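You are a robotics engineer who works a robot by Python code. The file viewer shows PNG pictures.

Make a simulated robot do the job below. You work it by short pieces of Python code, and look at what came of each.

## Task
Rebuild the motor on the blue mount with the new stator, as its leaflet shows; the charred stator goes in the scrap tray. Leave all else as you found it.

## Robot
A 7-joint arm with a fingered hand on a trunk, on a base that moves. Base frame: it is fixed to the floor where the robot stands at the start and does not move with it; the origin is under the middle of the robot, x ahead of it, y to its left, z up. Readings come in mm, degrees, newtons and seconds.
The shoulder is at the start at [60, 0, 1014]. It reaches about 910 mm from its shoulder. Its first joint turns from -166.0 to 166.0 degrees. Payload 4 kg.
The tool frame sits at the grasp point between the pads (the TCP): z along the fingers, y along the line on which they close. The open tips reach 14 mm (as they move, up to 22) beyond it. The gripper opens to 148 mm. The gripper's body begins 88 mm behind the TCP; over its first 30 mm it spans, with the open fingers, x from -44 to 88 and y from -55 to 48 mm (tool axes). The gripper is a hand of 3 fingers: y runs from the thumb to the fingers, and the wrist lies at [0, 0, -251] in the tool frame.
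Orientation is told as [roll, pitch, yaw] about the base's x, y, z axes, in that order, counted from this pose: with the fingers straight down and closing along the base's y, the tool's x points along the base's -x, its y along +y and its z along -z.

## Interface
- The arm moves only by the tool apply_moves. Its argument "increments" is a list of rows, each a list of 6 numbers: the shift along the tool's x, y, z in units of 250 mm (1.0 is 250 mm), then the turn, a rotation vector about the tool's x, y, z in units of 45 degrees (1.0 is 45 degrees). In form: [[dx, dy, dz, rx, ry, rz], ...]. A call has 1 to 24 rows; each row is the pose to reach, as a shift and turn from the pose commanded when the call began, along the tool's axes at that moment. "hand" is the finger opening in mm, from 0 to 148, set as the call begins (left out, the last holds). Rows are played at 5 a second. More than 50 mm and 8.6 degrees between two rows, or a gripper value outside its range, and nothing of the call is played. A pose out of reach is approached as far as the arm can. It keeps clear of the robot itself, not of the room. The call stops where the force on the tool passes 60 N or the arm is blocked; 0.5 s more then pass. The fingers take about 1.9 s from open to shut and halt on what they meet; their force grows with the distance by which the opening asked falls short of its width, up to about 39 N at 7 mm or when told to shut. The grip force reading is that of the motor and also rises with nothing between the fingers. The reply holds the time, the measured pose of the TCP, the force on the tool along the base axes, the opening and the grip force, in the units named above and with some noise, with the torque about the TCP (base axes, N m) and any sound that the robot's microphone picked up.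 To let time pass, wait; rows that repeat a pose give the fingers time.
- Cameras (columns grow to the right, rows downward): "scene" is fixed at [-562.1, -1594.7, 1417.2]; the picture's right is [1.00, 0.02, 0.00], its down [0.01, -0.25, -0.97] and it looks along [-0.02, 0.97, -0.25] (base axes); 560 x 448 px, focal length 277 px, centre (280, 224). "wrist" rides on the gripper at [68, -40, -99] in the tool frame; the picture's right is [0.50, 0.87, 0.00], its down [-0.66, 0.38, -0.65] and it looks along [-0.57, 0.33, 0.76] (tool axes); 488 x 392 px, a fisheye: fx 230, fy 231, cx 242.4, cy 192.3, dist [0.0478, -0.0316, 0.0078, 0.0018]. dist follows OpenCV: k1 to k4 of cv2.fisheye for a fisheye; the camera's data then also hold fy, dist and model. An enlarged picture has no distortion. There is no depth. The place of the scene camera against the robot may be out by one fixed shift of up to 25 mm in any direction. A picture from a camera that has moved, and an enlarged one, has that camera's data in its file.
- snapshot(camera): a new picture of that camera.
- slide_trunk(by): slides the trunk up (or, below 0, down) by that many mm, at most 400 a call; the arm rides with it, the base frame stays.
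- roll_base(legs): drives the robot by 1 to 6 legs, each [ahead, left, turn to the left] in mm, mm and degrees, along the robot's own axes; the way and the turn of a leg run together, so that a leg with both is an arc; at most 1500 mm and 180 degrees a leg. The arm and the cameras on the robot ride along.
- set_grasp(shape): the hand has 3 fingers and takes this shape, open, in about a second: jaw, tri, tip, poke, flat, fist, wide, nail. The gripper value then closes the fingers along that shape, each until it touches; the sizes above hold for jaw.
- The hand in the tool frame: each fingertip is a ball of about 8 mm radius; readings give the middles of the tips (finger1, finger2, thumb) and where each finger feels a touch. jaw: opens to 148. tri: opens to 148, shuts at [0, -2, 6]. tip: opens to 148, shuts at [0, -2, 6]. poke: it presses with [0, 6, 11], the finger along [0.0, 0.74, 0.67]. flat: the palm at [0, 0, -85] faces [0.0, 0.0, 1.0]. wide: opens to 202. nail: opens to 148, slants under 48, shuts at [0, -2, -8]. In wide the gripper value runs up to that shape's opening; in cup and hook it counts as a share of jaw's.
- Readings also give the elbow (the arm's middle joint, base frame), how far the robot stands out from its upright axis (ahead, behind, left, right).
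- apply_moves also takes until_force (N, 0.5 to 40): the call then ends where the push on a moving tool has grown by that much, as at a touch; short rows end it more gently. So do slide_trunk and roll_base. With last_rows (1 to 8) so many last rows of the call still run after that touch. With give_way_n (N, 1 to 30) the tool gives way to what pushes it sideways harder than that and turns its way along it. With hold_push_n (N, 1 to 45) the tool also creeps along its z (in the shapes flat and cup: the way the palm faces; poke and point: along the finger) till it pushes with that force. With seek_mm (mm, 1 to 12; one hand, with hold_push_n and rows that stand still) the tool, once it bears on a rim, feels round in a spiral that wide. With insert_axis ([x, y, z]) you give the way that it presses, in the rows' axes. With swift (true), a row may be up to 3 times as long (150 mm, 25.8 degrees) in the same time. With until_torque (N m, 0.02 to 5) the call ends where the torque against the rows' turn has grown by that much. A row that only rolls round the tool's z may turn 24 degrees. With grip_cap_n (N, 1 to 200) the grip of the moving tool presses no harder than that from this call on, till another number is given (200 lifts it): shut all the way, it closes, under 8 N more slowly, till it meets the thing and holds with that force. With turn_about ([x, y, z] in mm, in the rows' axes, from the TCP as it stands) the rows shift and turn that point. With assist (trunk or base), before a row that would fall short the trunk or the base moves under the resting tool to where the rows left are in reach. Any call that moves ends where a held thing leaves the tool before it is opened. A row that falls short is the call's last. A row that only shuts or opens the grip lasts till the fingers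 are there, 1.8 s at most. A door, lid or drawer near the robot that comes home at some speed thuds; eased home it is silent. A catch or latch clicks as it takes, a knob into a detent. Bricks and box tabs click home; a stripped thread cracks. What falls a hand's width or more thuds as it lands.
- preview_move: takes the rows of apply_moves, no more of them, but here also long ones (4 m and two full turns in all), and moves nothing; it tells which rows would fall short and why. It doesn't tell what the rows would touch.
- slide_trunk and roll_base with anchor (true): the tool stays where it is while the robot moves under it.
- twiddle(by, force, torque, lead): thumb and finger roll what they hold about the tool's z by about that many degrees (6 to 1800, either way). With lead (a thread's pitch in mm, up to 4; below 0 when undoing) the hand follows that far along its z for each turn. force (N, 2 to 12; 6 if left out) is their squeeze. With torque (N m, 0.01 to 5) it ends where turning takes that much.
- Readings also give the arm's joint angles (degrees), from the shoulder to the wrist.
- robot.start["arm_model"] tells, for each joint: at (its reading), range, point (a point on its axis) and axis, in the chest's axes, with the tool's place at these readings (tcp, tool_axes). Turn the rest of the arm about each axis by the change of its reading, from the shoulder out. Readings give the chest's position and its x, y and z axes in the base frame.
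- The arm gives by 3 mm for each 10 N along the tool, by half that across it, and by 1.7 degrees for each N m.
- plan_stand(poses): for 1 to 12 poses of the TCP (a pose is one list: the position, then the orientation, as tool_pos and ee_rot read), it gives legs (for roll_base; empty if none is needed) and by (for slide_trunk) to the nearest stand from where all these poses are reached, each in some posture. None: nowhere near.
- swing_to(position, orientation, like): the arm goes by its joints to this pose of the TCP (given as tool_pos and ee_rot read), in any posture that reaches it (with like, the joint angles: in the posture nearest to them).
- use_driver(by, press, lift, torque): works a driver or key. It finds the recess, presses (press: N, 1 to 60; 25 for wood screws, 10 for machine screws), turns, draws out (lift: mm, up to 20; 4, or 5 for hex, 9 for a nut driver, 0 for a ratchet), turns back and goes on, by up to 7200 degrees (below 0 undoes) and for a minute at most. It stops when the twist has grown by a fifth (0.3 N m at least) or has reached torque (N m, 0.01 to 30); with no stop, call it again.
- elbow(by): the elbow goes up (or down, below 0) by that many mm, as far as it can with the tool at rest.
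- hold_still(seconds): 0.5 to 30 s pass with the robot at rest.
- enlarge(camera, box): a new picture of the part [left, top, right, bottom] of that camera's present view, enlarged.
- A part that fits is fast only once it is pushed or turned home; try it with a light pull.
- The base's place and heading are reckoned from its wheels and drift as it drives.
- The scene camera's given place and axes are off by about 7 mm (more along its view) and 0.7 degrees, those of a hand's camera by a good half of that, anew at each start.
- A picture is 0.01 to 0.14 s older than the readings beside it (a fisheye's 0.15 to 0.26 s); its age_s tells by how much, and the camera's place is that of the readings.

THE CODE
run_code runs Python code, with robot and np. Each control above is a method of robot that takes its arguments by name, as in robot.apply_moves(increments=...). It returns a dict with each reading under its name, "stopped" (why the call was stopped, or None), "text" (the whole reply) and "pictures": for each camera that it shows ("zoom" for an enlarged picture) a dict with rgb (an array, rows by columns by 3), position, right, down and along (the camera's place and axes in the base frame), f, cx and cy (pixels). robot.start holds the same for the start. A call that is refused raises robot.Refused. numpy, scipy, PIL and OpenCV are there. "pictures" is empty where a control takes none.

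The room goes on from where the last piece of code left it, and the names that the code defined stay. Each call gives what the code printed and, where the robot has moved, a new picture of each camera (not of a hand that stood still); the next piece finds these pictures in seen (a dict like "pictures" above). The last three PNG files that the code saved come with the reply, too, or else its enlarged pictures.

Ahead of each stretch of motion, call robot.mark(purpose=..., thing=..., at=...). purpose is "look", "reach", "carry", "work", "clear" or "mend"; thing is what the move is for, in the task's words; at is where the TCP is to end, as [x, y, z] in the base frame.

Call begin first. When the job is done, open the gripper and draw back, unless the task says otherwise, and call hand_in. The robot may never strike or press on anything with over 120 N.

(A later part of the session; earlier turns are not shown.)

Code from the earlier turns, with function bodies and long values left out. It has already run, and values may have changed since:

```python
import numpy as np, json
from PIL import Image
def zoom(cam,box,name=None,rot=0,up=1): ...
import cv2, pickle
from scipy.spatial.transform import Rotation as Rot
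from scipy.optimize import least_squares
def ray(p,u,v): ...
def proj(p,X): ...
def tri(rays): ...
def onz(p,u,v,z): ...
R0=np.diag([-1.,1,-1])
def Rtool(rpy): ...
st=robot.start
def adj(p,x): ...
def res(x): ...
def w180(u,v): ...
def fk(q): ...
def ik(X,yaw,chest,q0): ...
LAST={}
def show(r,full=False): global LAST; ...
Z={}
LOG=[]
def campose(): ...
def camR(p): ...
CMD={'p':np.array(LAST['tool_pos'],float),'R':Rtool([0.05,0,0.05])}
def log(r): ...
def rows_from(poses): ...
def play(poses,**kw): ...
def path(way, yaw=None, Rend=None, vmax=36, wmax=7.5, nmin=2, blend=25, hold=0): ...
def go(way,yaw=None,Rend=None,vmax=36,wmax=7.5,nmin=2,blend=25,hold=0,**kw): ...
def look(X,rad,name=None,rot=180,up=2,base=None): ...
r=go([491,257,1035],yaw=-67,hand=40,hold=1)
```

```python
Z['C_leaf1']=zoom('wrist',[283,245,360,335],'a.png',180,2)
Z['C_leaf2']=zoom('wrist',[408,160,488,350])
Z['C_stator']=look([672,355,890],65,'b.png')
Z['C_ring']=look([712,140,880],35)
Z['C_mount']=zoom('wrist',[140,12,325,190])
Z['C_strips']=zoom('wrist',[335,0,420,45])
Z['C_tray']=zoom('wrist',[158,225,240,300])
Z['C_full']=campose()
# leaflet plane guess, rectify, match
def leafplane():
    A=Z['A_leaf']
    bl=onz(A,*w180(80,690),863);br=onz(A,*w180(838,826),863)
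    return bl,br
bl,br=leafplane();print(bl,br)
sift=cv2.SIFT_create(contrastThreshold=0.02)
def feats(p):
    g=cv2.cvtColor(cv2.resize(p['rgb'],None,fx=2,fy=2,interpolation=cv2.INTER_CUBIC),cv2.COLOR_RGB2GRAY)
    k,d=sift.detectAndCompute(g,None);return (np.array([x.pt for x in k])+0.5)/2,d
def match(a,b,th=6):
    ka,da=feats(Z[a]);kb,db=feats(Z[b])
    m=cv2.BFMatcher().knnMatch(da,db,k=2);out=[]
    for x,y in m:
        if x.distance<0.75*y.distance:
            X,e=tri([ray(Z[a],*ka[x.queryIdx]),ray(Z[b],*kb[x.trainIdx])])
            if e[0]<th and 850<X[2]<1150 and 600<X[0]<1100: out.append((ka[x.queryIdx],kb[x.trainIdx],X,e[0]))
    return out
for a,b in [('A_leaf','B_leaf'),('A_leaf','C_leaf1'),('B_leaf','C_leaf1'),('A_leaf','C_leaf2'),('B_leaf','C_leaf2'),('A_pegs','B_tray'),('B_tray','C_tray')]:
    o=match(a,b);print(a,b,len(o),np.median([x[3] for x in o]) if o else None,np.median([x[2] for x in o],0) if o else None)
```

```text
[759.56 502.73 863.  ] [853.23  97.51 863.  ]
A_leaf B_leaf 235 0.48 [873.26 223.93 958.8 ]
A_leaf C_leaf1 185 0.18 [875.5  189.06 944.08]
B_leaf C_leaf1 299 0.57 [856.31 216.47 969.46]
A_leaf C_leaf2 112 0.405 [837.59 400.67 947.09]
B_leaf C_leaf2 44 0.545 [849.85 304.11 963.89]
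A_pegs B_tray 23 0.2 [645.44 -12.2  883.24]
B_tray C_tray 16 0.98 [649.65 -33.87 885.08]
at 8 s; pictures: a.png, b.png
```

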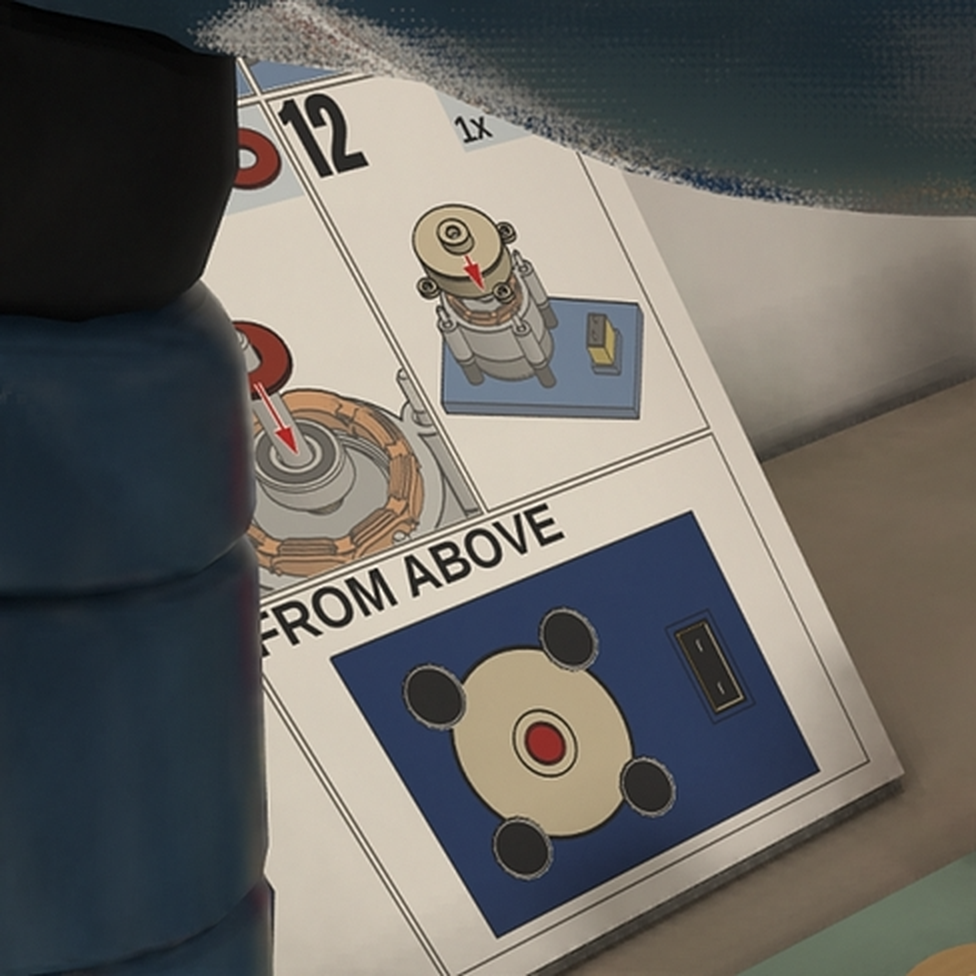

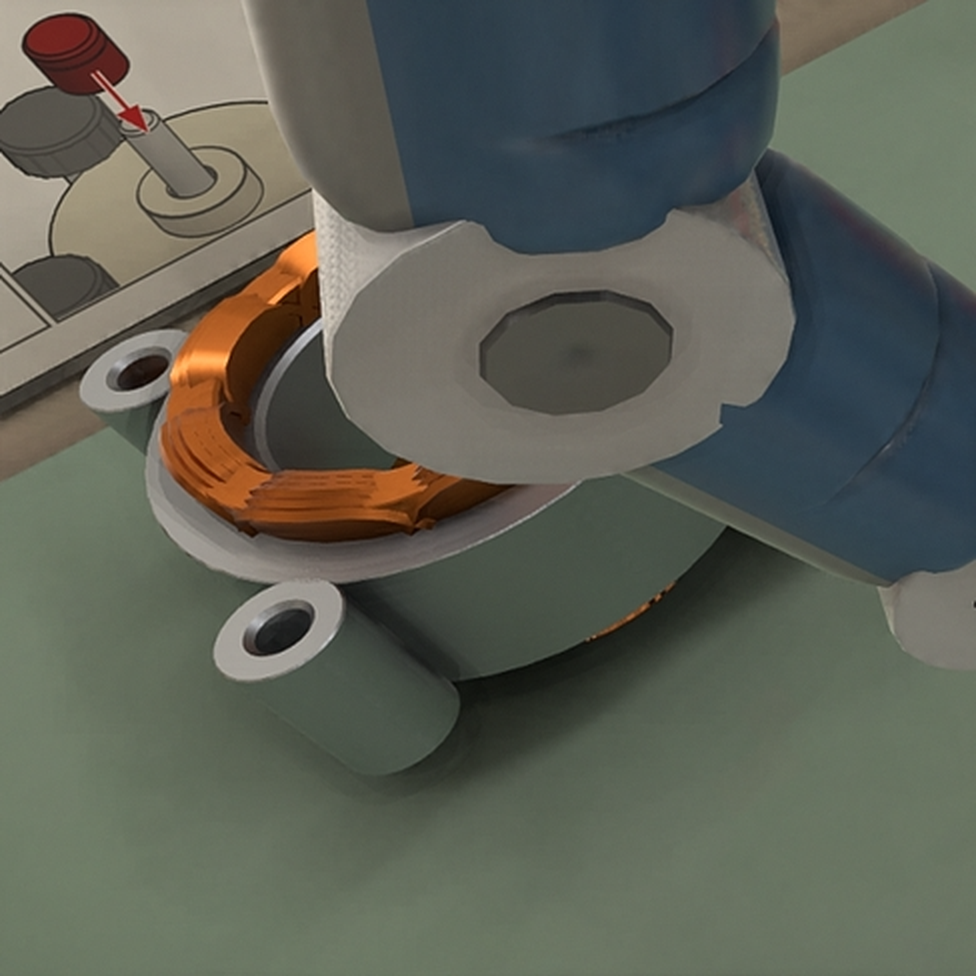

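```python
from scipy.ndimage import map_coordinates, gaussian_filter
from PIL import ImageDraw
def circ(C,r,n=72,a0=0,a1=360):
    a=np.radians(np.linspace(a0,a1,n,endpoint=False));return np.array(C,float)+r*np.stack([np.cos(a),np.sin(a),0*a],1)
def onz_many(p,uv,z):
    uv=np.atleast_2d(uv)
    d=((uv[:,:1]-p['cx'])/p['f'])*p['right']+((uv[:,1:]-p['cy'])/p['f'])*p['down']+p['along']
    return p['position']+d*((z-p['position'][2])/d[:,2:])
def rect(p,C,half,scale=10):
    # top view of the plane z=C[2]; image x = base x, image y = -base y
    n=int(2*half*scale);g=(np.arange(n)+0.5)/scale-half
    X=np.stack([C[0]+g[None,:]+0*g[:,None],C[1]-g[:,None]+0*g[None,:],np.full((n,n),C[2])],-1)
    uv=proj(p,X)-0.5
    return cv2.remap(p['rgb'],uv[...,0].astype(np.float32),uv[...,1].astype(np.float32),cv2.INTER_CUBIC)
def fitcirc(p,C,r,w=1.0,sign=0,fixr=False,arc=(0,360),it=3,chan=None,ret=False):
    im=gaussian_filter(p['rgb'].astype(float),(0.6,0.6,0));C=np.array(C,float)
    if chan is not None: im=(im@np.array(chan,float))[...,None]
    for k in range(it):
        a=np.radians(np.linspace(arc[0],arc[1],90,endpoint=False));t=np.linspace(-w,w,41)
        X=C+(r+t)[None,:,None]*np.stack([np.cos(a),np.sin(a),0*a],1)[:,None,:]
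        uv=proj(p,X)-0.5
        S=np.stack([map_coordinates(im[...,c],[uv[...,1],uv[...,0]],order=3,mode='nearest') for c in range(im.shape[2])],-1)
        G=np.gradient(S,axis=1);g=np.linalg.norm(G,axis=2) if sign==0 else sign*G.mean(2)
        j=g.argmax(1);ok=(j>0)&(j<40)&(g.max(1)>0.25*np.median(g.max(1)))
        E=X[np.arange(len(a)),j][ok]
        f=lambda x:np.hypot(E[:,0]-x[0],E[:,1]-x[1])-(r if fixr else x[2])
        s=least_squares(f,[C[0],C[1],r],loss='cauchy',f_scale=0.08)
        C[:2]=s.x[:2]
        if not fixr: r=s.x[2]
        w=max(w*0.65,0.4)
    inl=np.mean(np.abs(s.fun)<0.15)*ok.mean()
    return C,r,inl
def sheet(items,name,half=16,scale=8,gain=1.0,cols=4):
    tiles=[]
    for lab,p,C,rs in items:
        im=Image.fromarray(np.clip(255*(rect(p,C,half,scale)/255.)**(1/gain),0,255).astype(np.uint8));d=ImageDraw.Draw(im);c=half*scale
        for r in np.atleast_1d(rs):
            for a in np.radians(np.arange(0,360,10)): d.point((c+r*scale*np.cos(a),c+r*scale*np.sin(a)),fill=(0,255,0)); d.point((c+r*scale*np.cos(a)+1,c+r*scale*np.sin(a)),fill=(0,255,0))
        d.line((c-4,c,c+4,c),fill=(0,255,0));d.line((c,c-4,c,c+4),fill=(0,255,0));d.text((2,2),lab,fill=(255,255,0));tiles.append(im)
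    n=tiles[0].width;cols=min(cols,len(tiles));W=Image.new('RGB',(n*cols,n*((len(tiles)+cols-1)//cols)))
    for i,t in enumerate(tiles): W.paste(t,(n*(i%cols),n*(i//cols)))
    W.save(name)
man={'nNL':[('A_motor',236,413),('B_motor',308,581),('C_motor',484,693)],
     'nNR':[('A_motor',557,516),('B_motor',755,481)],
     'nFR':[('A_motor',757,268),('B_motor',730,151),('C_motor',481,104)],
     'cap':[('A_motor',457,216),('C_motor',481,234)],
     'lN':[('A_stator',586,573),('B_stator',663,486)],'lR':[('A_stator',741,391),('B_stator',687,198)],
     'lL':[('A_stator',294,500),('C_stator',282,629)]}
OBS={};items=[]
for k,v in man.items():
    X,e=tri([ray(Z[n],*w180(a,b)) for n,a,b in v]);print(k,X,e)
    OBS[k]=[]
    for n,a,b in v:
        C0=onz(Z[n],*w180(a,b),X[2])
        C,r,inl=fitcirc(Z[n],C0,{'n':10.6,'c':6.3,'l':3.7}[k[0]],w=0.9,sign={'n':-1,'c':-1,'l':1}[k[0]])
        print('   ',n,C,round(r,2),round(inl,2));items.append((k+n,Z[n],C,r));OBS[k].append((n,proj(Z[n],C)))
sheet(items,'a.png',gain=1.6,half=14,cols=5)
```

```text
nNL [455.6  284.73 973.82] [2.12, 0.62, 2.27]
    A_motor [453.04 284.77 973.82] 11.28 0.83
    B_motor [455.9  285.57 973.82] 11.33 0.88
    C_motor [457.83 283.51 973.82] 11.57 0.84
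nNR [465.66 218.56 971.96] [0.86, 0.86]
    A_motor [464.58 218.98 971.96] 11.4 0.92
    B_motor [466.84 218.81 971.96] 11.43 0.9
nFR [532.52 227.52 975.  ] [2.14, 0.61, 2.37]
    A_motor [530.1  226.99 975.  ] 11.24 0.86
    B_motor [532.26 228.1  975.  ] 11.25 0.99
    C_motor [534.93 226.77 975.  ] 11.33 0.96
cap [ 494.08  255.81 1004.91] [2.37, 2.37]
    A_motor [ 491.57  255.89 1004.91] 7.46 0.61
    C_motor [ 497.75  254.92 1004.91] 6.5 0.39
lN [651.79 324.76 911.2 ] [0.28, 0.28]
    A_stator [651.48 324.13 911.2 ] 3.96 0.32
    B_stator [651.61 324.74 911.2 ] 3.54 0.82
lR [716.49 334.19 912.62] [0.19, 0.19]
    A_stator [716.11 333.73 912.62] 4.56 0.76
    B_stator [716.79 334.71 912.62] 4.09 0.34
lL [640.91 390.42 912.75] [1.16, 1.16]
    A_stator [639.13 389.52 912.75] 4.58 0.8
    C_stator [642.06 390.67 912.75] 3.55 0.83
at 8 s; pictures: a.png
```

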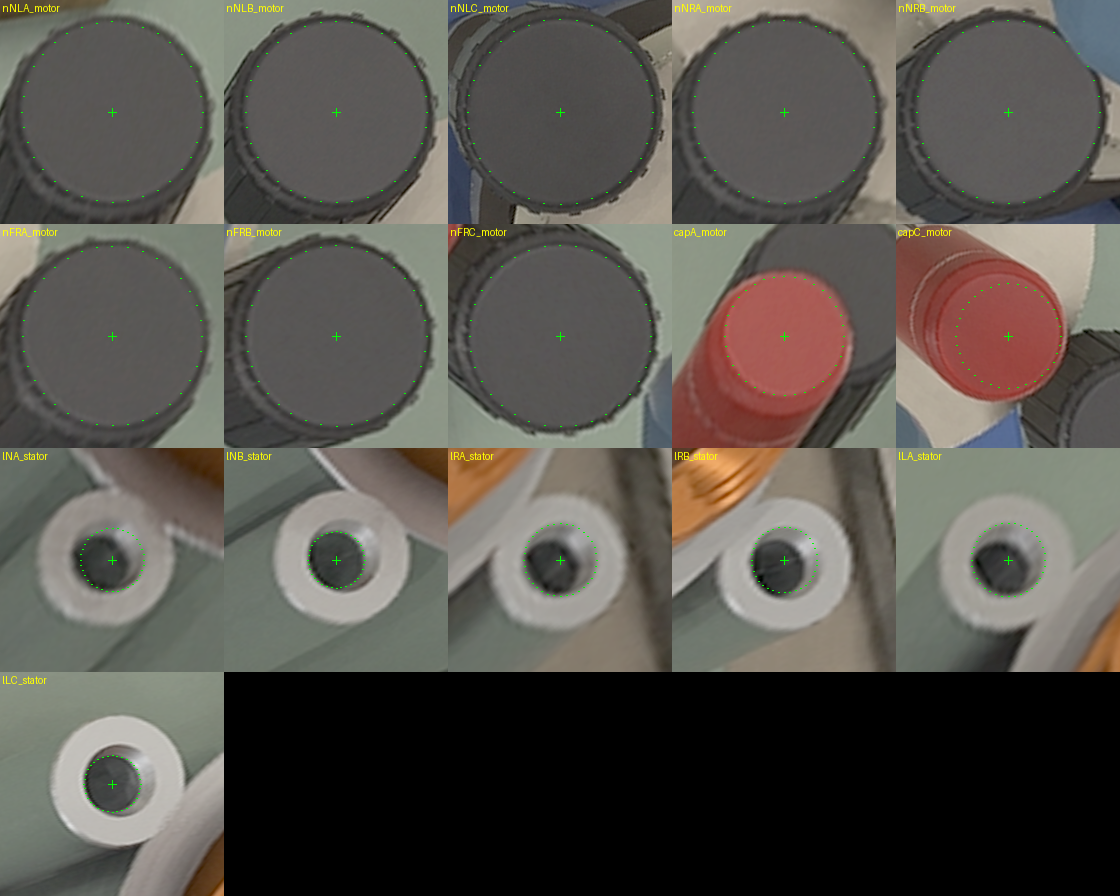

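```python
items=[]
for k in ['cap','lN','lR','lL']:
    X,e=tri([ray(Z[n],*w180(a,b)) for n,a,b in man[k]]);OBS[k]=[]
    for n,a,b in man[k]:
        C0=onz(Z[n],*w180(a,b),X[2])
        if k=='cap':
            C0=C0+([0,0,0] if n[0]=='A' else [-0.4,0.3,0])
            C,r,inl=fitcirc(Z[n],C0,7.3,w=0.5,sign=-1,chan=[1,0,0])
        else: C,r,inl=fitcirc(Z[n],C0,8.2,w=1.2,sign=-1)
        print(k,n,C,round(r,2),round(inl,2));items.append((k+n,Z[n],C,r));OBS[k].append((n,proj(Z[n],C)))
sheet(items,'a.png',gain=1.3,half=12,scale=10,cols=4)
TR=[(k,v,1.0) for k,v in OBS.items()]
for a,b in [('A_leaf','B_leaf'),('A_leaf','C_leaf1'),('B_leaf','C_leaf1'),('A_leaf','C_leaf2'),('B_leaf','C_leaf2'),('A_pegs','B_tray'),('B_tray','C_tray')]:
    o=match(a,b,3)
    for x in o[::max(1,len(o)//70)]: TR.append(('s',[(a,x[0]),(b,x[1])],0.4))
def corr(p,x):
    # x: shift and turn in the camera's own axes
    q=dict(p);Rc=camR(p);q['position']=p['position']+Rc@x[:3]
    Rn=Rc@Rot.from_rotvec(np.radians(x[3:6])).as_matrix()
    q['right'],q['down'],q['along']=Rn.T
    return q
def ba_res(cams,tracks):
    r=[];Xs={}
    for k,v,w in tracks:
        rays=[ray(cams[n],*uv) for n,uv in v]
        A=np.zeros((3,3));b=np.zeros(3)
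        for o,d in rays:
            M=np.eye(3)-np.outer(d,d);A+=M;b+=M@o
        X=np.linalg.solve(A,b);Xs[k]=X
        for o,d in rays: r+=list(w*np.cross(X-o,d)/np.linalg.norm(X-o)*1000/0.4)
    return np.array(r),Xs
names=sorted({n for _,v,_ in TR for n,_ in v})
def f1(x): return np.r_[ba_res({n:corr(Z[n],x) for n in names},TR)[0],x[:3]/3,x[3:]/0.4]
s=least_squares(f1,np.zeros(6),loss='soft_l1');print('mount',s.x,s.cost,len(s.fun))
r,Xs=ba_res({n:corr(Z[n],s.x) for n in names},TR);print(Xs);print(np.round(r[:48],1))
Rc=camR(Z['C_full']);Rt=Rtool(LAST['ee_rot']);print('shift in tool axes',Rt.T@Rc@s.x[:3],'turn',Rt.T@Rc@s.x[3:])
def f2(x): 
    d={'A':x[6:12],'B':x[12:18],'C':x[18:24]}
    return np.r_[ba_res({n:corr(Z[n],x[:6]+d[n[0]]) for n in names},TR)[0],x[:3]/3,x[3:6]/0.4,(x[6:].reshape(3,6)/[.5,.5,.5,.1,.1,.1]).ravel()]
s2=least_squares(f2,np.r_[s.x,np.zeros(18)],loss='soft_l1');print(s2.x.reshape(4,6),s2.cost)
```

```text
cap A_motor [ 491.56  255.9  1004.91] 7.5 0.62
cap C_motor [ 496.6   255.1  1004.91] 7.57 0.96
lN A_stator [650.74 324.4  911.2 ] 8.4 0.77
lN B_stator [652.31 325.13 911.2 ] 8.38 0.78
lR A_stator [715.79 333.58 912.62] 8.46 0.54
lR B_stator [716.92 334.23 912.62] 8.23 0.68
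lL A_stator [639.09 389.11 912.75] 8.45 0.68
lL C_stator [642.96 391.08 912.75] 8.1 0.72
mount [-2.9   4.46  1.95  0.09 -0.06  0.98] 301.27348513613777 2586
{'nNL': array([459.08, 280.36, 981.46]), 'nNR': array([469.1 , 215.22, 979.11]), 'nFR': array([534.43, 223.62, 980.23]), 'cap': array([ 496.5 ,  251.86, 1010.58]), 'lN': array([655.47, 319.24, 916.77]), 'lR': array([720.25, 327.67, 917.65]), 'lL': array([645.41, 384.38, 917.88]), 's': array([637.07,  20.89, 884.93])}
[-1.   2.5  2.2  1.7 -4.6 -1.8 -1.4 -1.1 -0.1 -0.2  1.3  0.9 -0.  -2.5
 -0.6 -0.7 -0.4 -0.9  2.1 -2.7  0.8  0.2  4.5 -2.1  0.4 -1.1 -0.9  1.1
  4.  -1.  -0.6  1.1  0.4  0.6 -1.7 -0.3 -0.7  1.1  0.3  0.6 -1.6 -0.2
 -0.   0.   0.   0.  -0.1 -0. ]
shift in tool axes [-5.48 -0.19 -1.43] turn [-0.47  0.38  0.78]
[[-4.81 -0.21 -0.15  0.08  0.21  0.17]
 [ 0.16  0.    0.24  0.   -0.07  0.14]
 [-0.86  0.29 -0.6  -0.03  0.02 -0.05]
 [ 0.23 -0.3   0.17  0.03  0.05 -0.03]] 248.2620773644237
at 8 s; pictures: a.png
```

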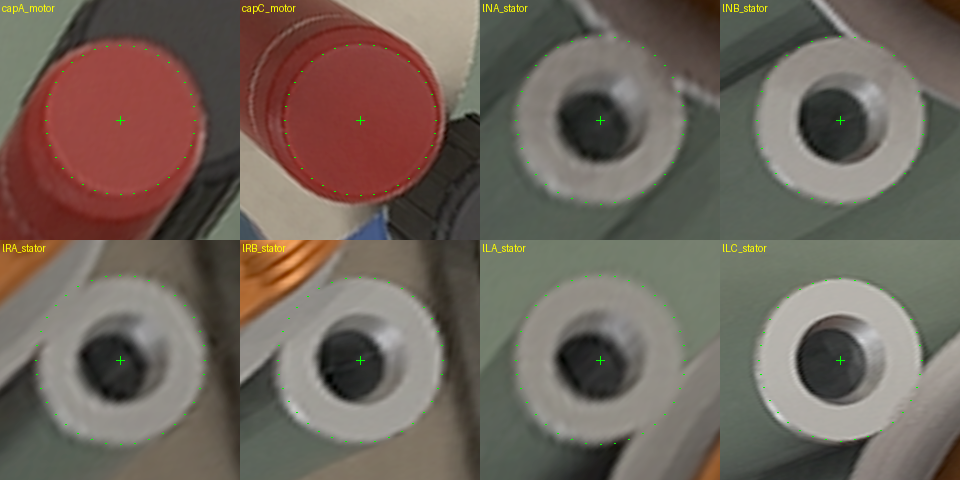

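```python
XM=s2.x[:6].copy()
d={'A':s2.x[6:12],'B':s2.x[12:18],'C':s2.x[18:24]}
r,Xs=ba_res({n:corr(Z[n],XM+d[n[0]]) for n in names},TR);print(Xs);print(np.round(r[:48],1))
def toolpose(r=None):
    r=r or LAST; return np.array(r['tool_pos']),Rtool(r['ee_rot'])
def ballov(name,xm,box=[150,110,340,250]):
    p=corr(zoom('wrist',box),xm);im=Image.fromarray(p['rgb']).resize((976,976),Image.LANCZOS);d=ImageDraw.Draw(im)
    P,R=toolpose()
    for t in LAST['fingertips']:
        X=P+R@np.array(t);dd=X-p['position'];dd/=np.linalg.norm(dd);e1=np.cross(dd,[0,0,1]);e1/=np.linalg.norm(e1);e2=np.cross(dd,e1)
        uv=proj(p,np.array([X+8*(np.cos(a)*e1+np.sin(a)*e2) for a in np.linspace(0,6.283,40)]))*2
        d.line([tuple(u) for u in uv],fill=(255,255,0))
    uv=proj(p,np.array([P+R@[0,0,z] for z in (-20,0,20,40,60,100)]))*2
    d.line([tuple(u) for u in uv],fill=(0,255,0))
    for u in uv: d.ellipse((u[0]-3,u[1]-3,u[0]+3,u[1]+3),outline=(0,255,0))
    im.rotate(180).save(name)
ballov('a.png',XM)
p=zoom('scene',[432,190,470,228],'b.png',0,2)
```

```text
{'nNL': array([454.78, 281.12, 974.62]), 'nNR': array([465.15, 213.97, 974.11]), 'nFR': array([532.38, 224.11, 974.14]), 'cap': array([ 493.56,  252.56, 1004.87]), 'lN': array([654.74, 323.13, 908.67]), 'lR': array([720.97, 332.79, 909.37]), 'lL': array([645.38, 391.14, 908.  ]), 's': array([641.2 ,  16.71, 876.5 ])}
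[-0.3  0.3  0.2  0.5 -0.4 -0.  -0.4 -0.3 -0.   0.  -0.2 -0.1  0.   0.4
  0.1  0.   0.   0.  -0.1 -0.2 -0.1  0.1  0.1 -0.   0.  -0.1 -0.1  0.1
  0.4 -0.1 -0.1  0.2  0.1  0.1 -0.3 -0.1 -0.3  0.5  0.1  0.3 -0.7 -0.1
  0.2 -0.3 -0.2 -0.2  0.7  0.1]
at 8 s; pictures: a.png, b.png
```

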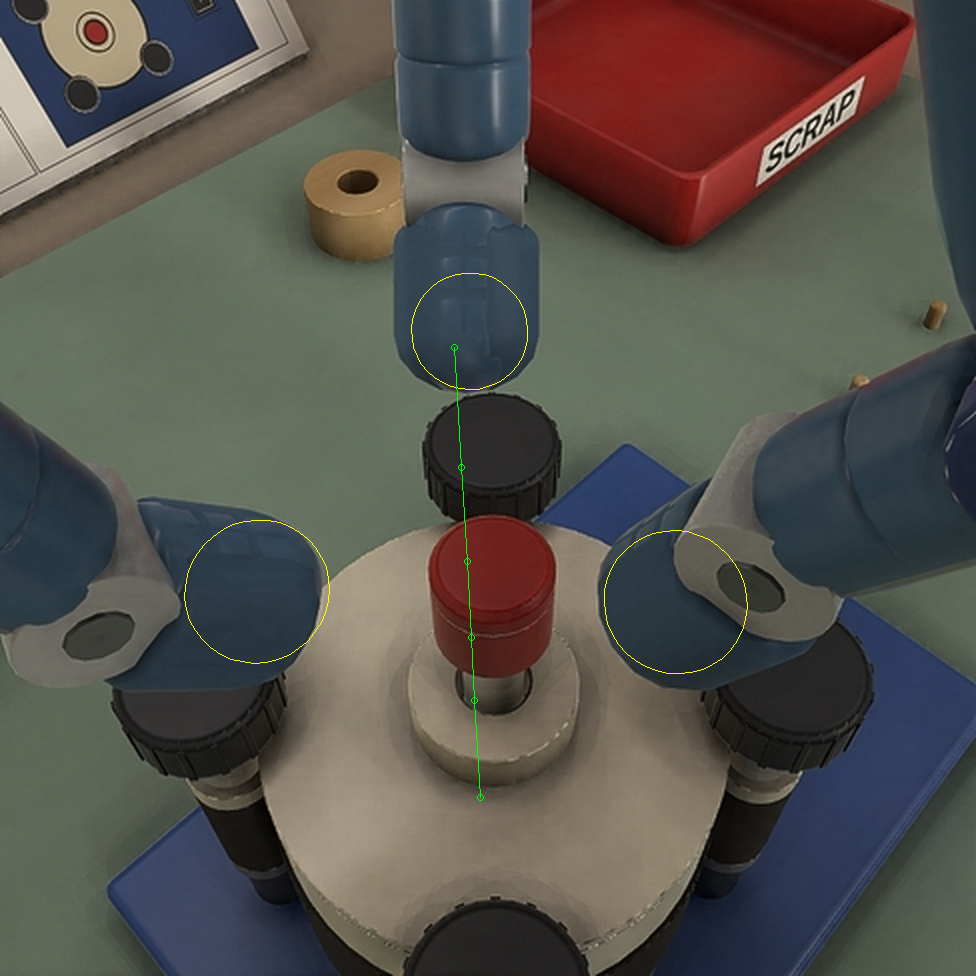

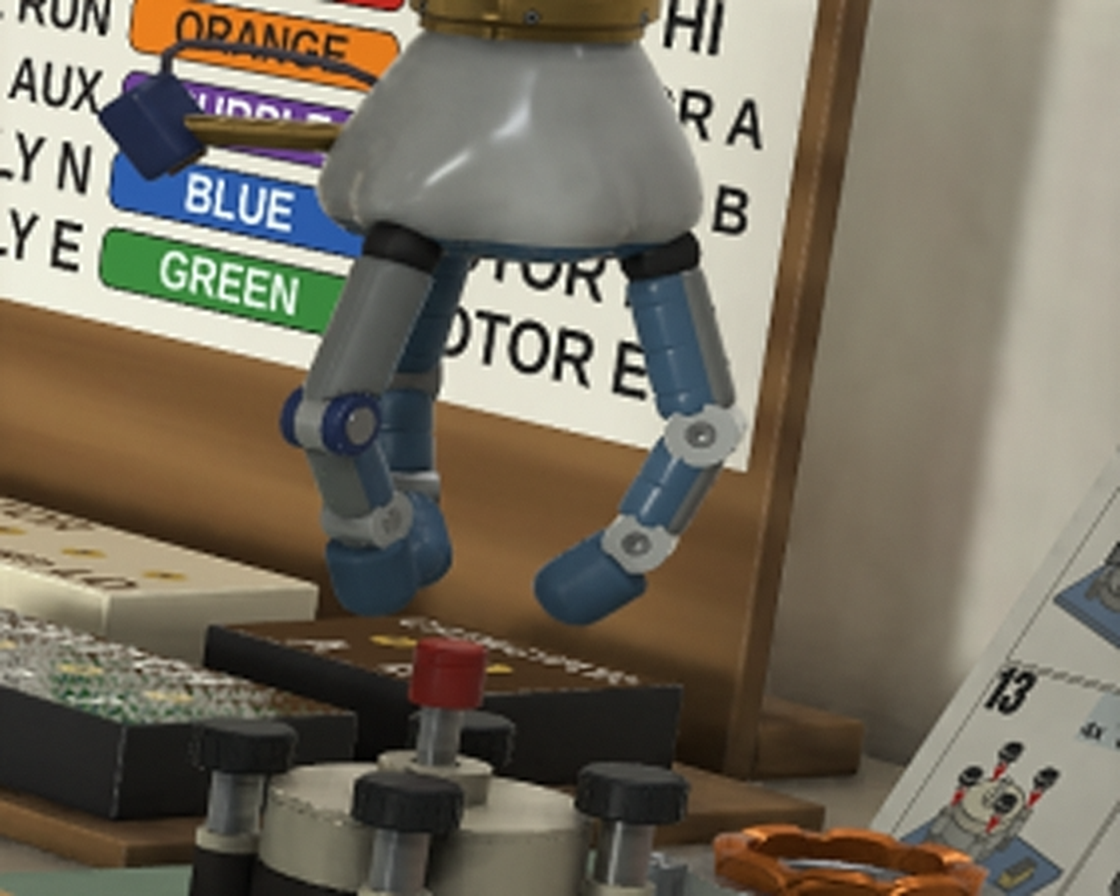

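```python
TC_p=np.array([67.2,-39.6,-98.1]);TC_R=Rot.from_rotvec([-36.91,-21.35,57.39],degrees=True).as_matrix()
def tcp_cam(p=None):
    p=p or campose();Rt=camR(p)@TC_R.T
    return p['position']-Rt@TC_p,Rt
def rpy(Rr): return Rot.from_matrix(Rr@R0).as_euler('xyz',degrees=True)
def sync():
    P,R=tcp_cam();Pm,Rm=toolpose()
    CMD['p']=P;CMD['R']=R
    return P,rpy(R)
def where():
    P,R=tcp_cam();print('tcp(cam)',P,rpy(R),'cmd',CMD['p'],rpy(CMD['R']),'tips',LAST['fingertips'])
    for k in LAST:
        if k not in st: print('  ',k,LAST[k])
print(sync())
MC=np.array([493.6,252.6])
robot.mark(purpose='reach',thing='red cap',at=[493.6,252.6,1001.5])
r=go([*MC,1001.5],yaw=-67,vmax=14,hand=30,hold=1);where()
Z['D_motor']=corr(look([*MC,985],45,'a.png'),XM)
C,rr,inl=fitcirc(Z['D_motor'],[*MC,1004.9],7.55,w=0.8,sign=-1,chan=[1,0,0]);print(C,rr,inl)
ballov('b.png',XM)
```

```text
(array([ 492.  ,  257.92, 1033.44]), array([ -0.04,  -0.31, -67.07]))
clock: 9.3 | tool_pos: [491.7, 252.5, 1000.1] | ee_rot: [0.0, 0.2, -67.1] | contact_force: [-1.0, -0.3, 0.3] | moment: [-0.01, -0.03, 0.0] | finger_gap: 29.9 | gripper_force: 0.1
tcp(cam) [ 491.81  252.05 1002.24] [  0.11   0.2  -67.04] cmd [ 493.6  252.6 1001.5] [ -0.   0. -67.] tips [[21.0, 11.1, 5.4], [-21.1, 12.1, 5.7], [0.1, -24.2, 5.1]]
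   joints allow a turn about the tool's z of [230.0, -220.0]
[ 493.26  251.54 1004.9 ] 8.090422887652412 0.3333333333333333
at 9 s; pictures: scene, wrist, a.png, b.png
```

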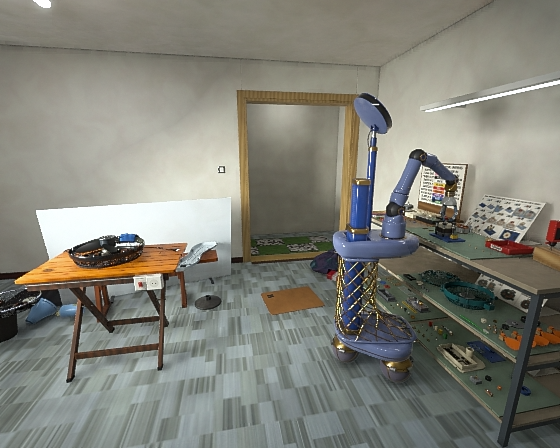

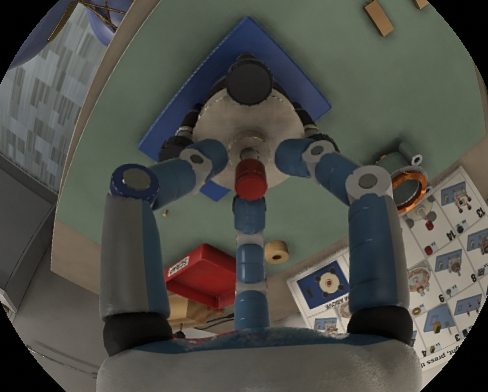

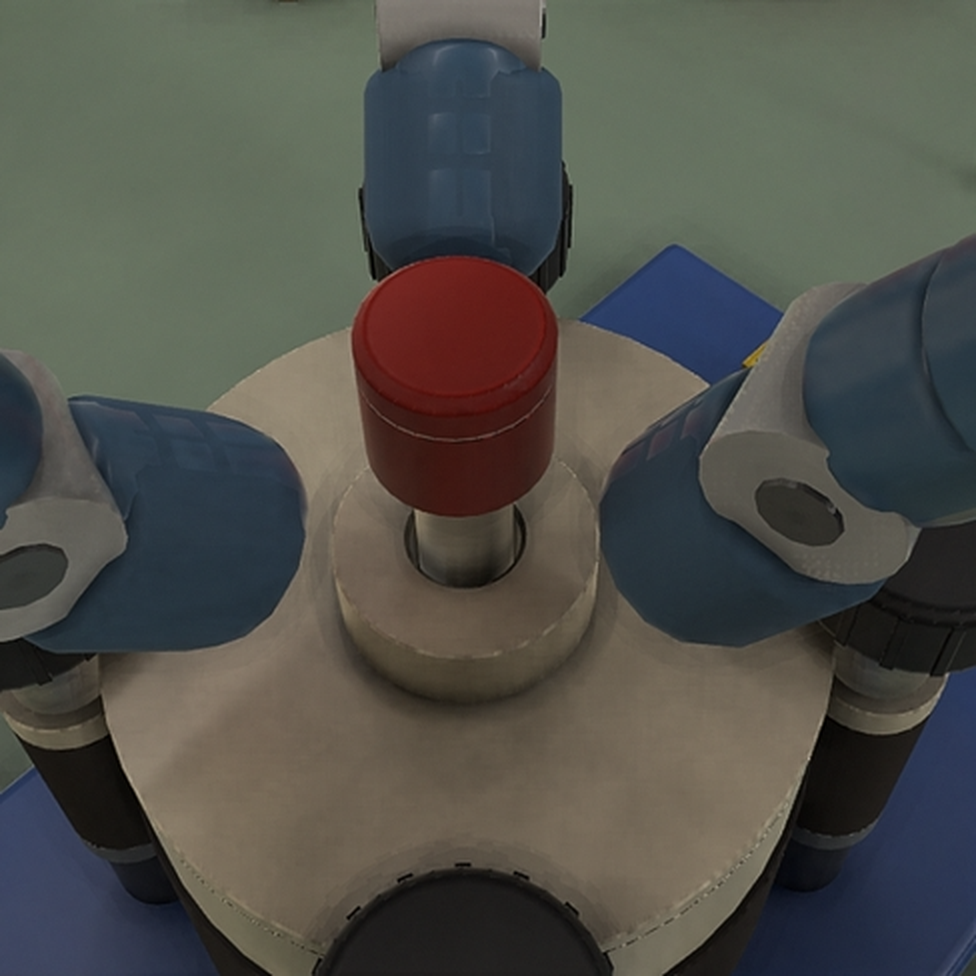

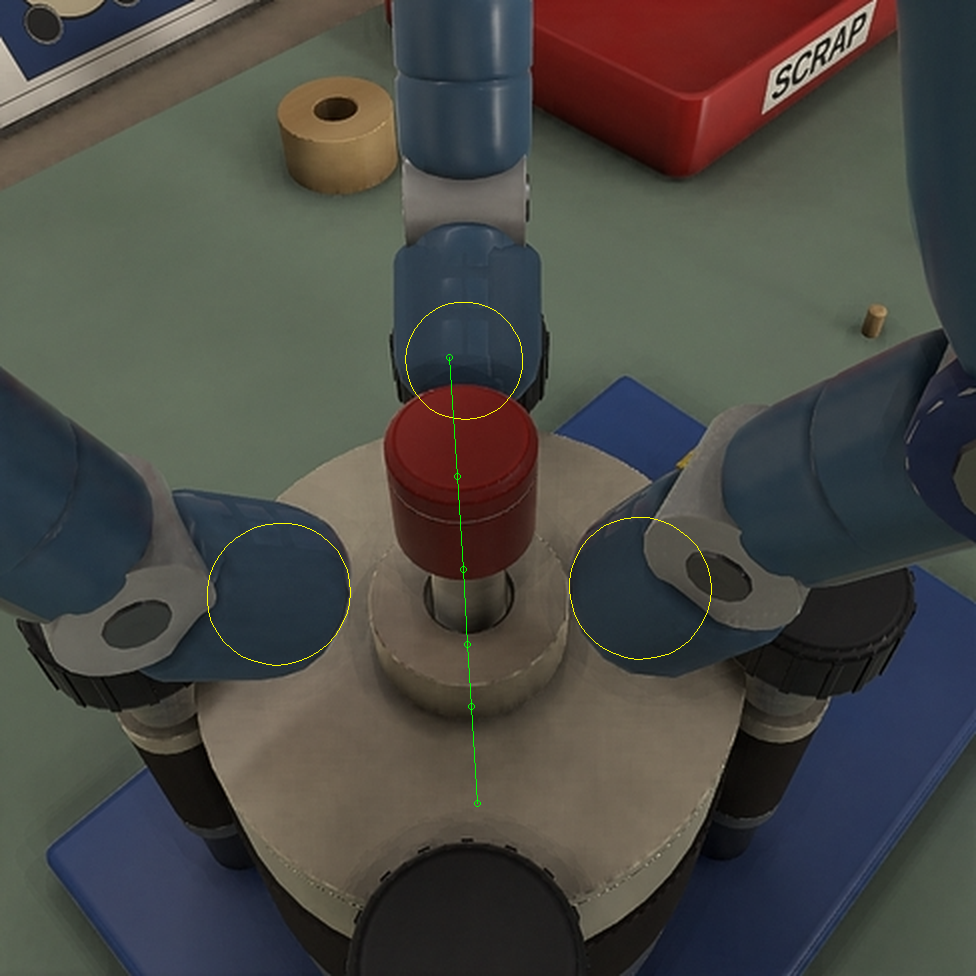

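```python
p=Z['D_motor']
C0=onz(p,*w180(455,324),1004.9);print(C0)
C,rr,inl=fitcirc(p,C0,7.5,w=0.5,sign=-1,chan=[1,0,0]);print(C,rr,inl)
def scaled(p,C,rfit,rtrue): return p['position']+(C-p['position'])*rtrue/rfit
print(scaled(p,C,rr,7.55),tcp_cam())
sheet([('cap',p,C,rr)],'a.png',half=14,scale=20,gain=1.4)
def ruler(p,xy,r,zs,name,up=2,rot=180,arc=None):
    im=Image.fromarray(p['rgb']).resize((p['rgb'].shape[1]*up,p['rgb'].shape[0]*up),Image.LANCZOS)
    if rot: im=im.rotate(180)
    d=ImageDraw.Draw(im)
    for i,(rr_,z) in enumerate(zip(np.broadcast_to(r,len(zs)),zs)):
        xy_=np.broadcast_to(xy,(len(zs),2))[i]
        uv=proj(p,circ([*xy_,z],rr_,60))*up
        if rot: uv=np.array(im.size)-uv
        for u in uv: d.ellipse((u[0]-.6,u[1]-.6,u[0]+.6,u[1]+.6),fill=(0,255,0) if i%2 else (255,255,0))
    im.save(name)
def depth_on_cyl(p,xy,r,u,v):
    o,d=ray(p,u,v);a=d[0]**2+d[1]**2;b=2*((o[:2]-xy)@d[:2]);c=((o[:2]-xy)**2).sum()-r*r
    t=(-b-np.sqrt(max(b*b-4*a*c,0)))/(2*a);return o+t*d
CA={n:corr(Z[n],XM+{'A':s2.x[6:12],'B':s2.x[12:18],'C':s2.x[18:24]}[n[0]]) for n in Z if n[0] in 'ABC'}
A=CA['A_motor']
ruler(A,MC,[8.8,8.8,14,14,40,40,40,40],[1004,986,972,963,962,942,912,884],'b.png')
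ruler(A,[465.15,213.97],[12.5,12.5,8.2,8.2,8.2,8.2,7],[973,964,946,942,908,904,880],'c.png')
```

```text
[ 493.    250.73 1004.9 ]
[ 492.93  250.71 1004.9 ] 7.641183072943726 0.7555555555555555
[ 492.13  251.23 1006.04] (array([ 491.81,  252.05, 1002.24]), array([[-0.39,  0.92,  0.  ],
       [ 0.92,  0.39,  0.  ],
       [ 0.  ,  0.  , -1.  ]]))
at 9 s; pictures: a.png, b.png, c.png
```

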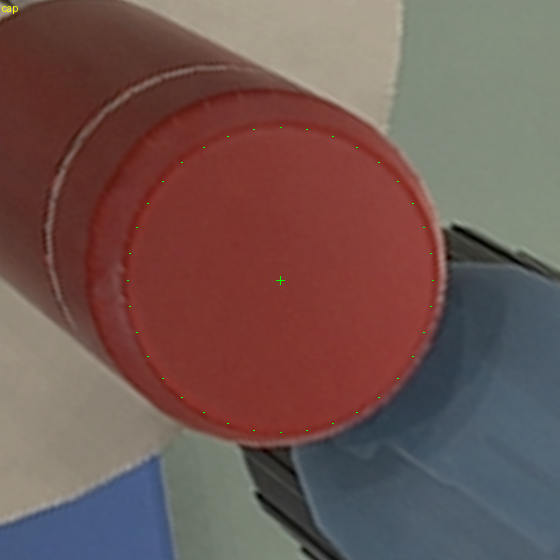

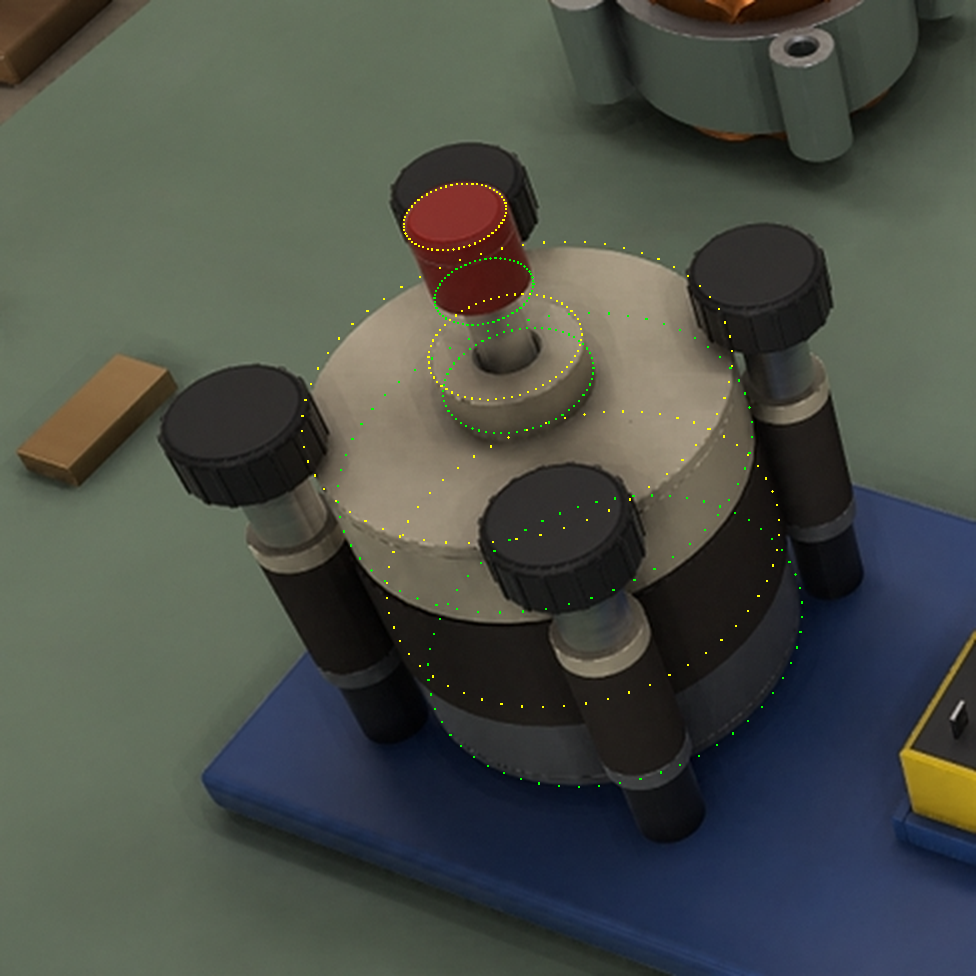

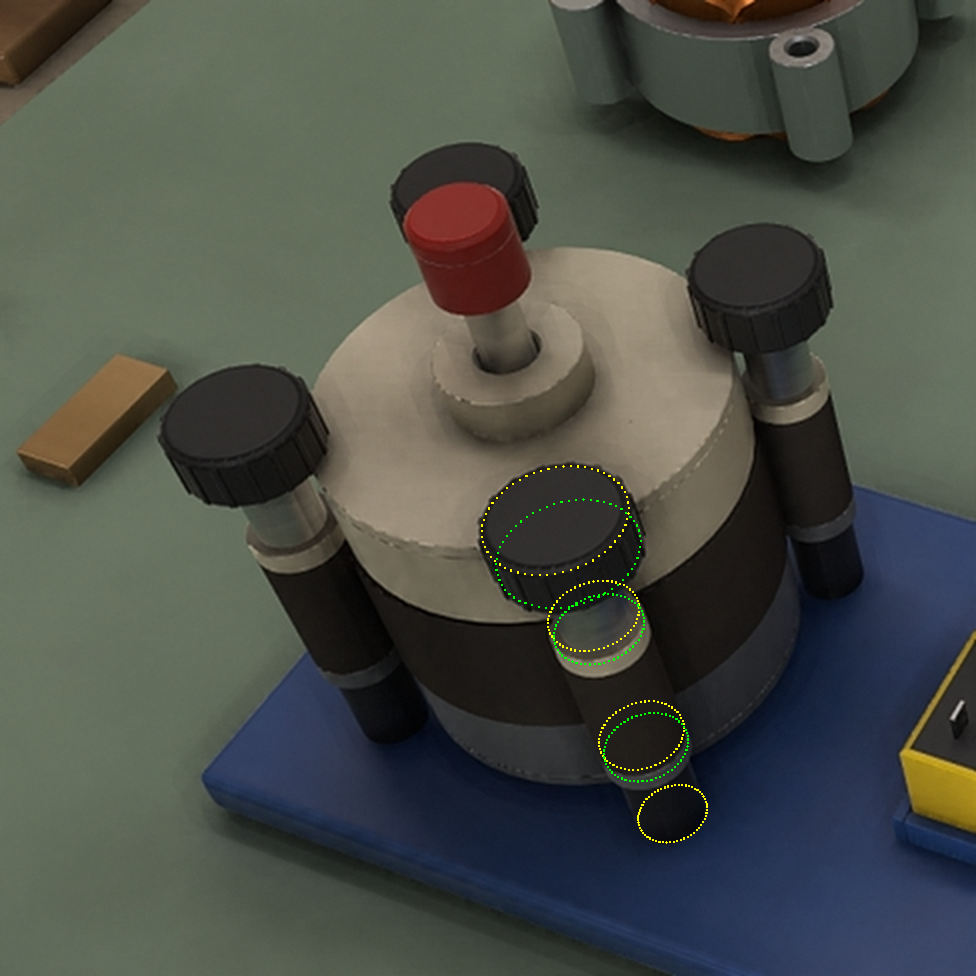

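```python
tgt=CMD['p']+[0.3,-0.7,0.5]
r=play([(tgt,CMD['R'])]*3,hand=0,grip_cap_n=25);where()
Z['E_cap']=corr(look([*MC,985],45,'a.png'),XM)
```

```text
clock: 11.2 | tool_pos: [486.9, 254.4, 1002.9] | ee_rot: [-0.1, 0.2, -67.0] | contact_force: [-14.6, 10.2, 6.1] | mean force: [-4.62, 0.45, 2.18] | moment: [-0.14, -0.01, -0.03] | finger_gap: 10.9 | gripper_force: 24.5
tcp(cam) [ 487.9   260.23 1006.92] [  0.11   0.22 -66.55] cmd [ 493.9  251.9 1002. ] [ -0.   0. -67.] tips [[2.6, 9.8, 2.5], [-5.8, -9.9, -2.4], [0.5, -3.2, 0.5]]
   mean force [-4.62, 0.45, 2.18]
   joints allow a turn about the tool's z of [230.0, -220.0]
at 11 s; pictures: scene, wrist, a.png
```

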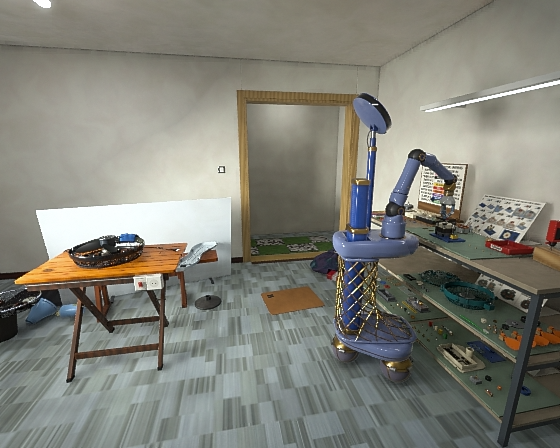

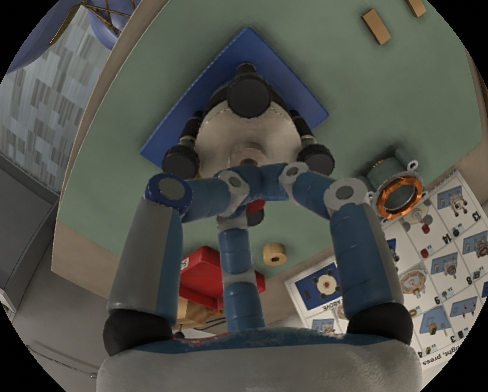

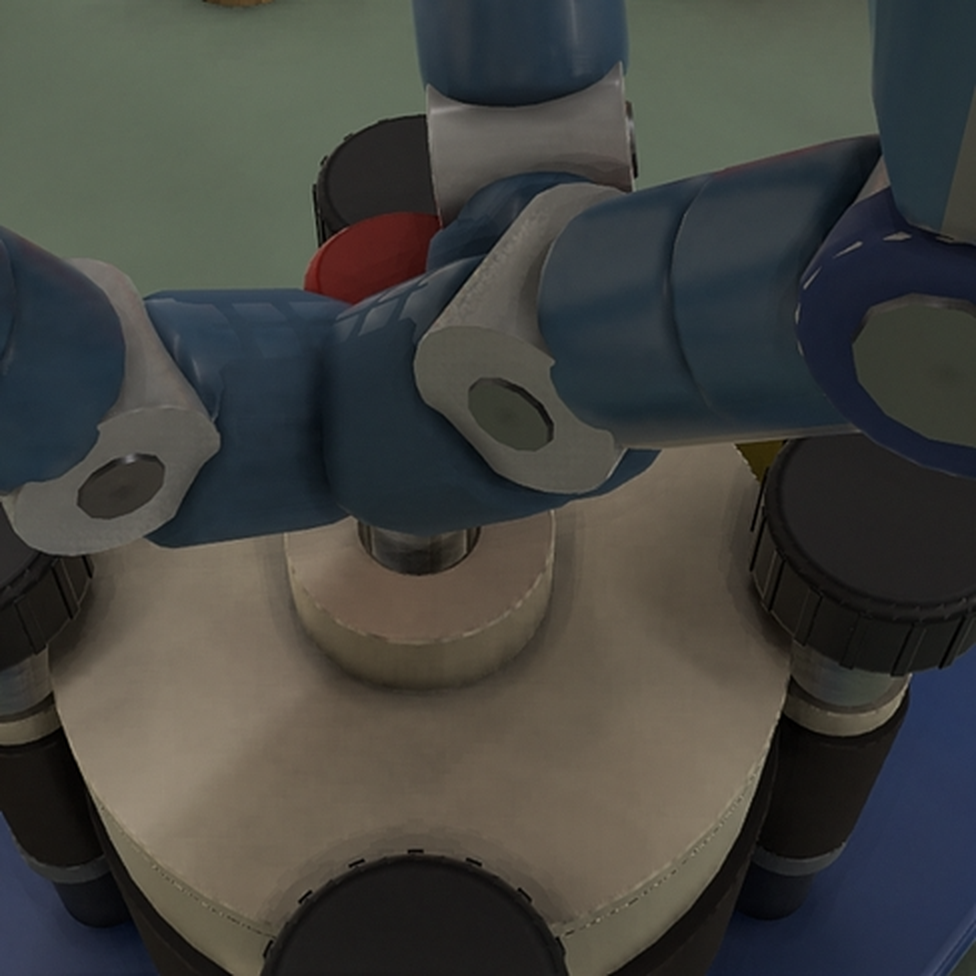

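```python
p=zoom('scene',[432,200,470,238],'b.png',0,2)
robot.mark(purpose='mend',thing='red cap',at=[493.9,251.9,1002])
r=play([(CMD['p'],CMD['R'])]*4,hand=30,grip_cap_n=10);where()
Z['F_cap']=corr(look([*MC,985],45,'a.png'),XM)
print(r['text'])
```

```text
clock: 15.2 | tool_pos: [477.2, 259.8, 1015.3] | ee_rot: [0.1, -0.1, -67.2] | contact_force: [-22.4, -3.4, 21.8] | mean force: [-13.52, -0.61, 8.45] | moment: [-0.26, -0.22, -0.33] | finger_gap: 29.6 | gripper_force: 0.1 | touch: [-, [-18.5, 10.6, 6.1], -]
tcp(cam) [ 483.68  260.71 1010.99] [  0.6   -0.23 -67.03] cmd [ 493.9  251.9 1002. ] [ -0.   0. -67.] tips [[19.2, 10.5, 5.4], [-16.9, 4.0, 3.3], [-0.2, -23.0, 5.7]]
   mean force [-13.52, -0.61, 8.45]
   touch [None, [-18.5, 10.6, 6.1], None]
   joints allow a turn about the tool's z of [230.0, -180.0]
clock: 15.2
tool_pos: [477.2, 259.8, 1015.3]
ee_rot: [0.1, -0.1, -67.2]
contact_force: [-22.4, -3.4, 21.8]
mean force: [-13.52, -0.61, 8.45]
moment: [-0.26, -0.22, -0.33]
finger_gap: 29.6
gripper_force: 0.1
shape: tip
fingertips: [[19.2, 10.5, 5.4], [-16.9, 4.0, 3.3], [-0.2, -23.0, 5.7]]
touch: [-, [-18.5, 10.6, 6.1], -]
joint angles: [-20.9, 13.2, -0.7, 108.3, 0.0, 58.5, -2.5]
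elbow: [201.8, 160.0, 1404.0]
joints allow a turn about the tool's z of: [230.0, -180.0]
trunk travel left (down, up): [-518.0, 72.0]
robot x, y, heading: [36.0, 116.8, 0.4]
stands out: [493.0, 328.0, 336.0, 301.0]
chest position: [35.0, 118.3, 1082.7]
chest axes: [[1.0, 0.0027, 0.0034], [-0.0027, 1.0, 0.0005], [-0.0034, -0.0005, 1.0]]
at 16 s; pictures: scene, wrist, b.png, a.png
```

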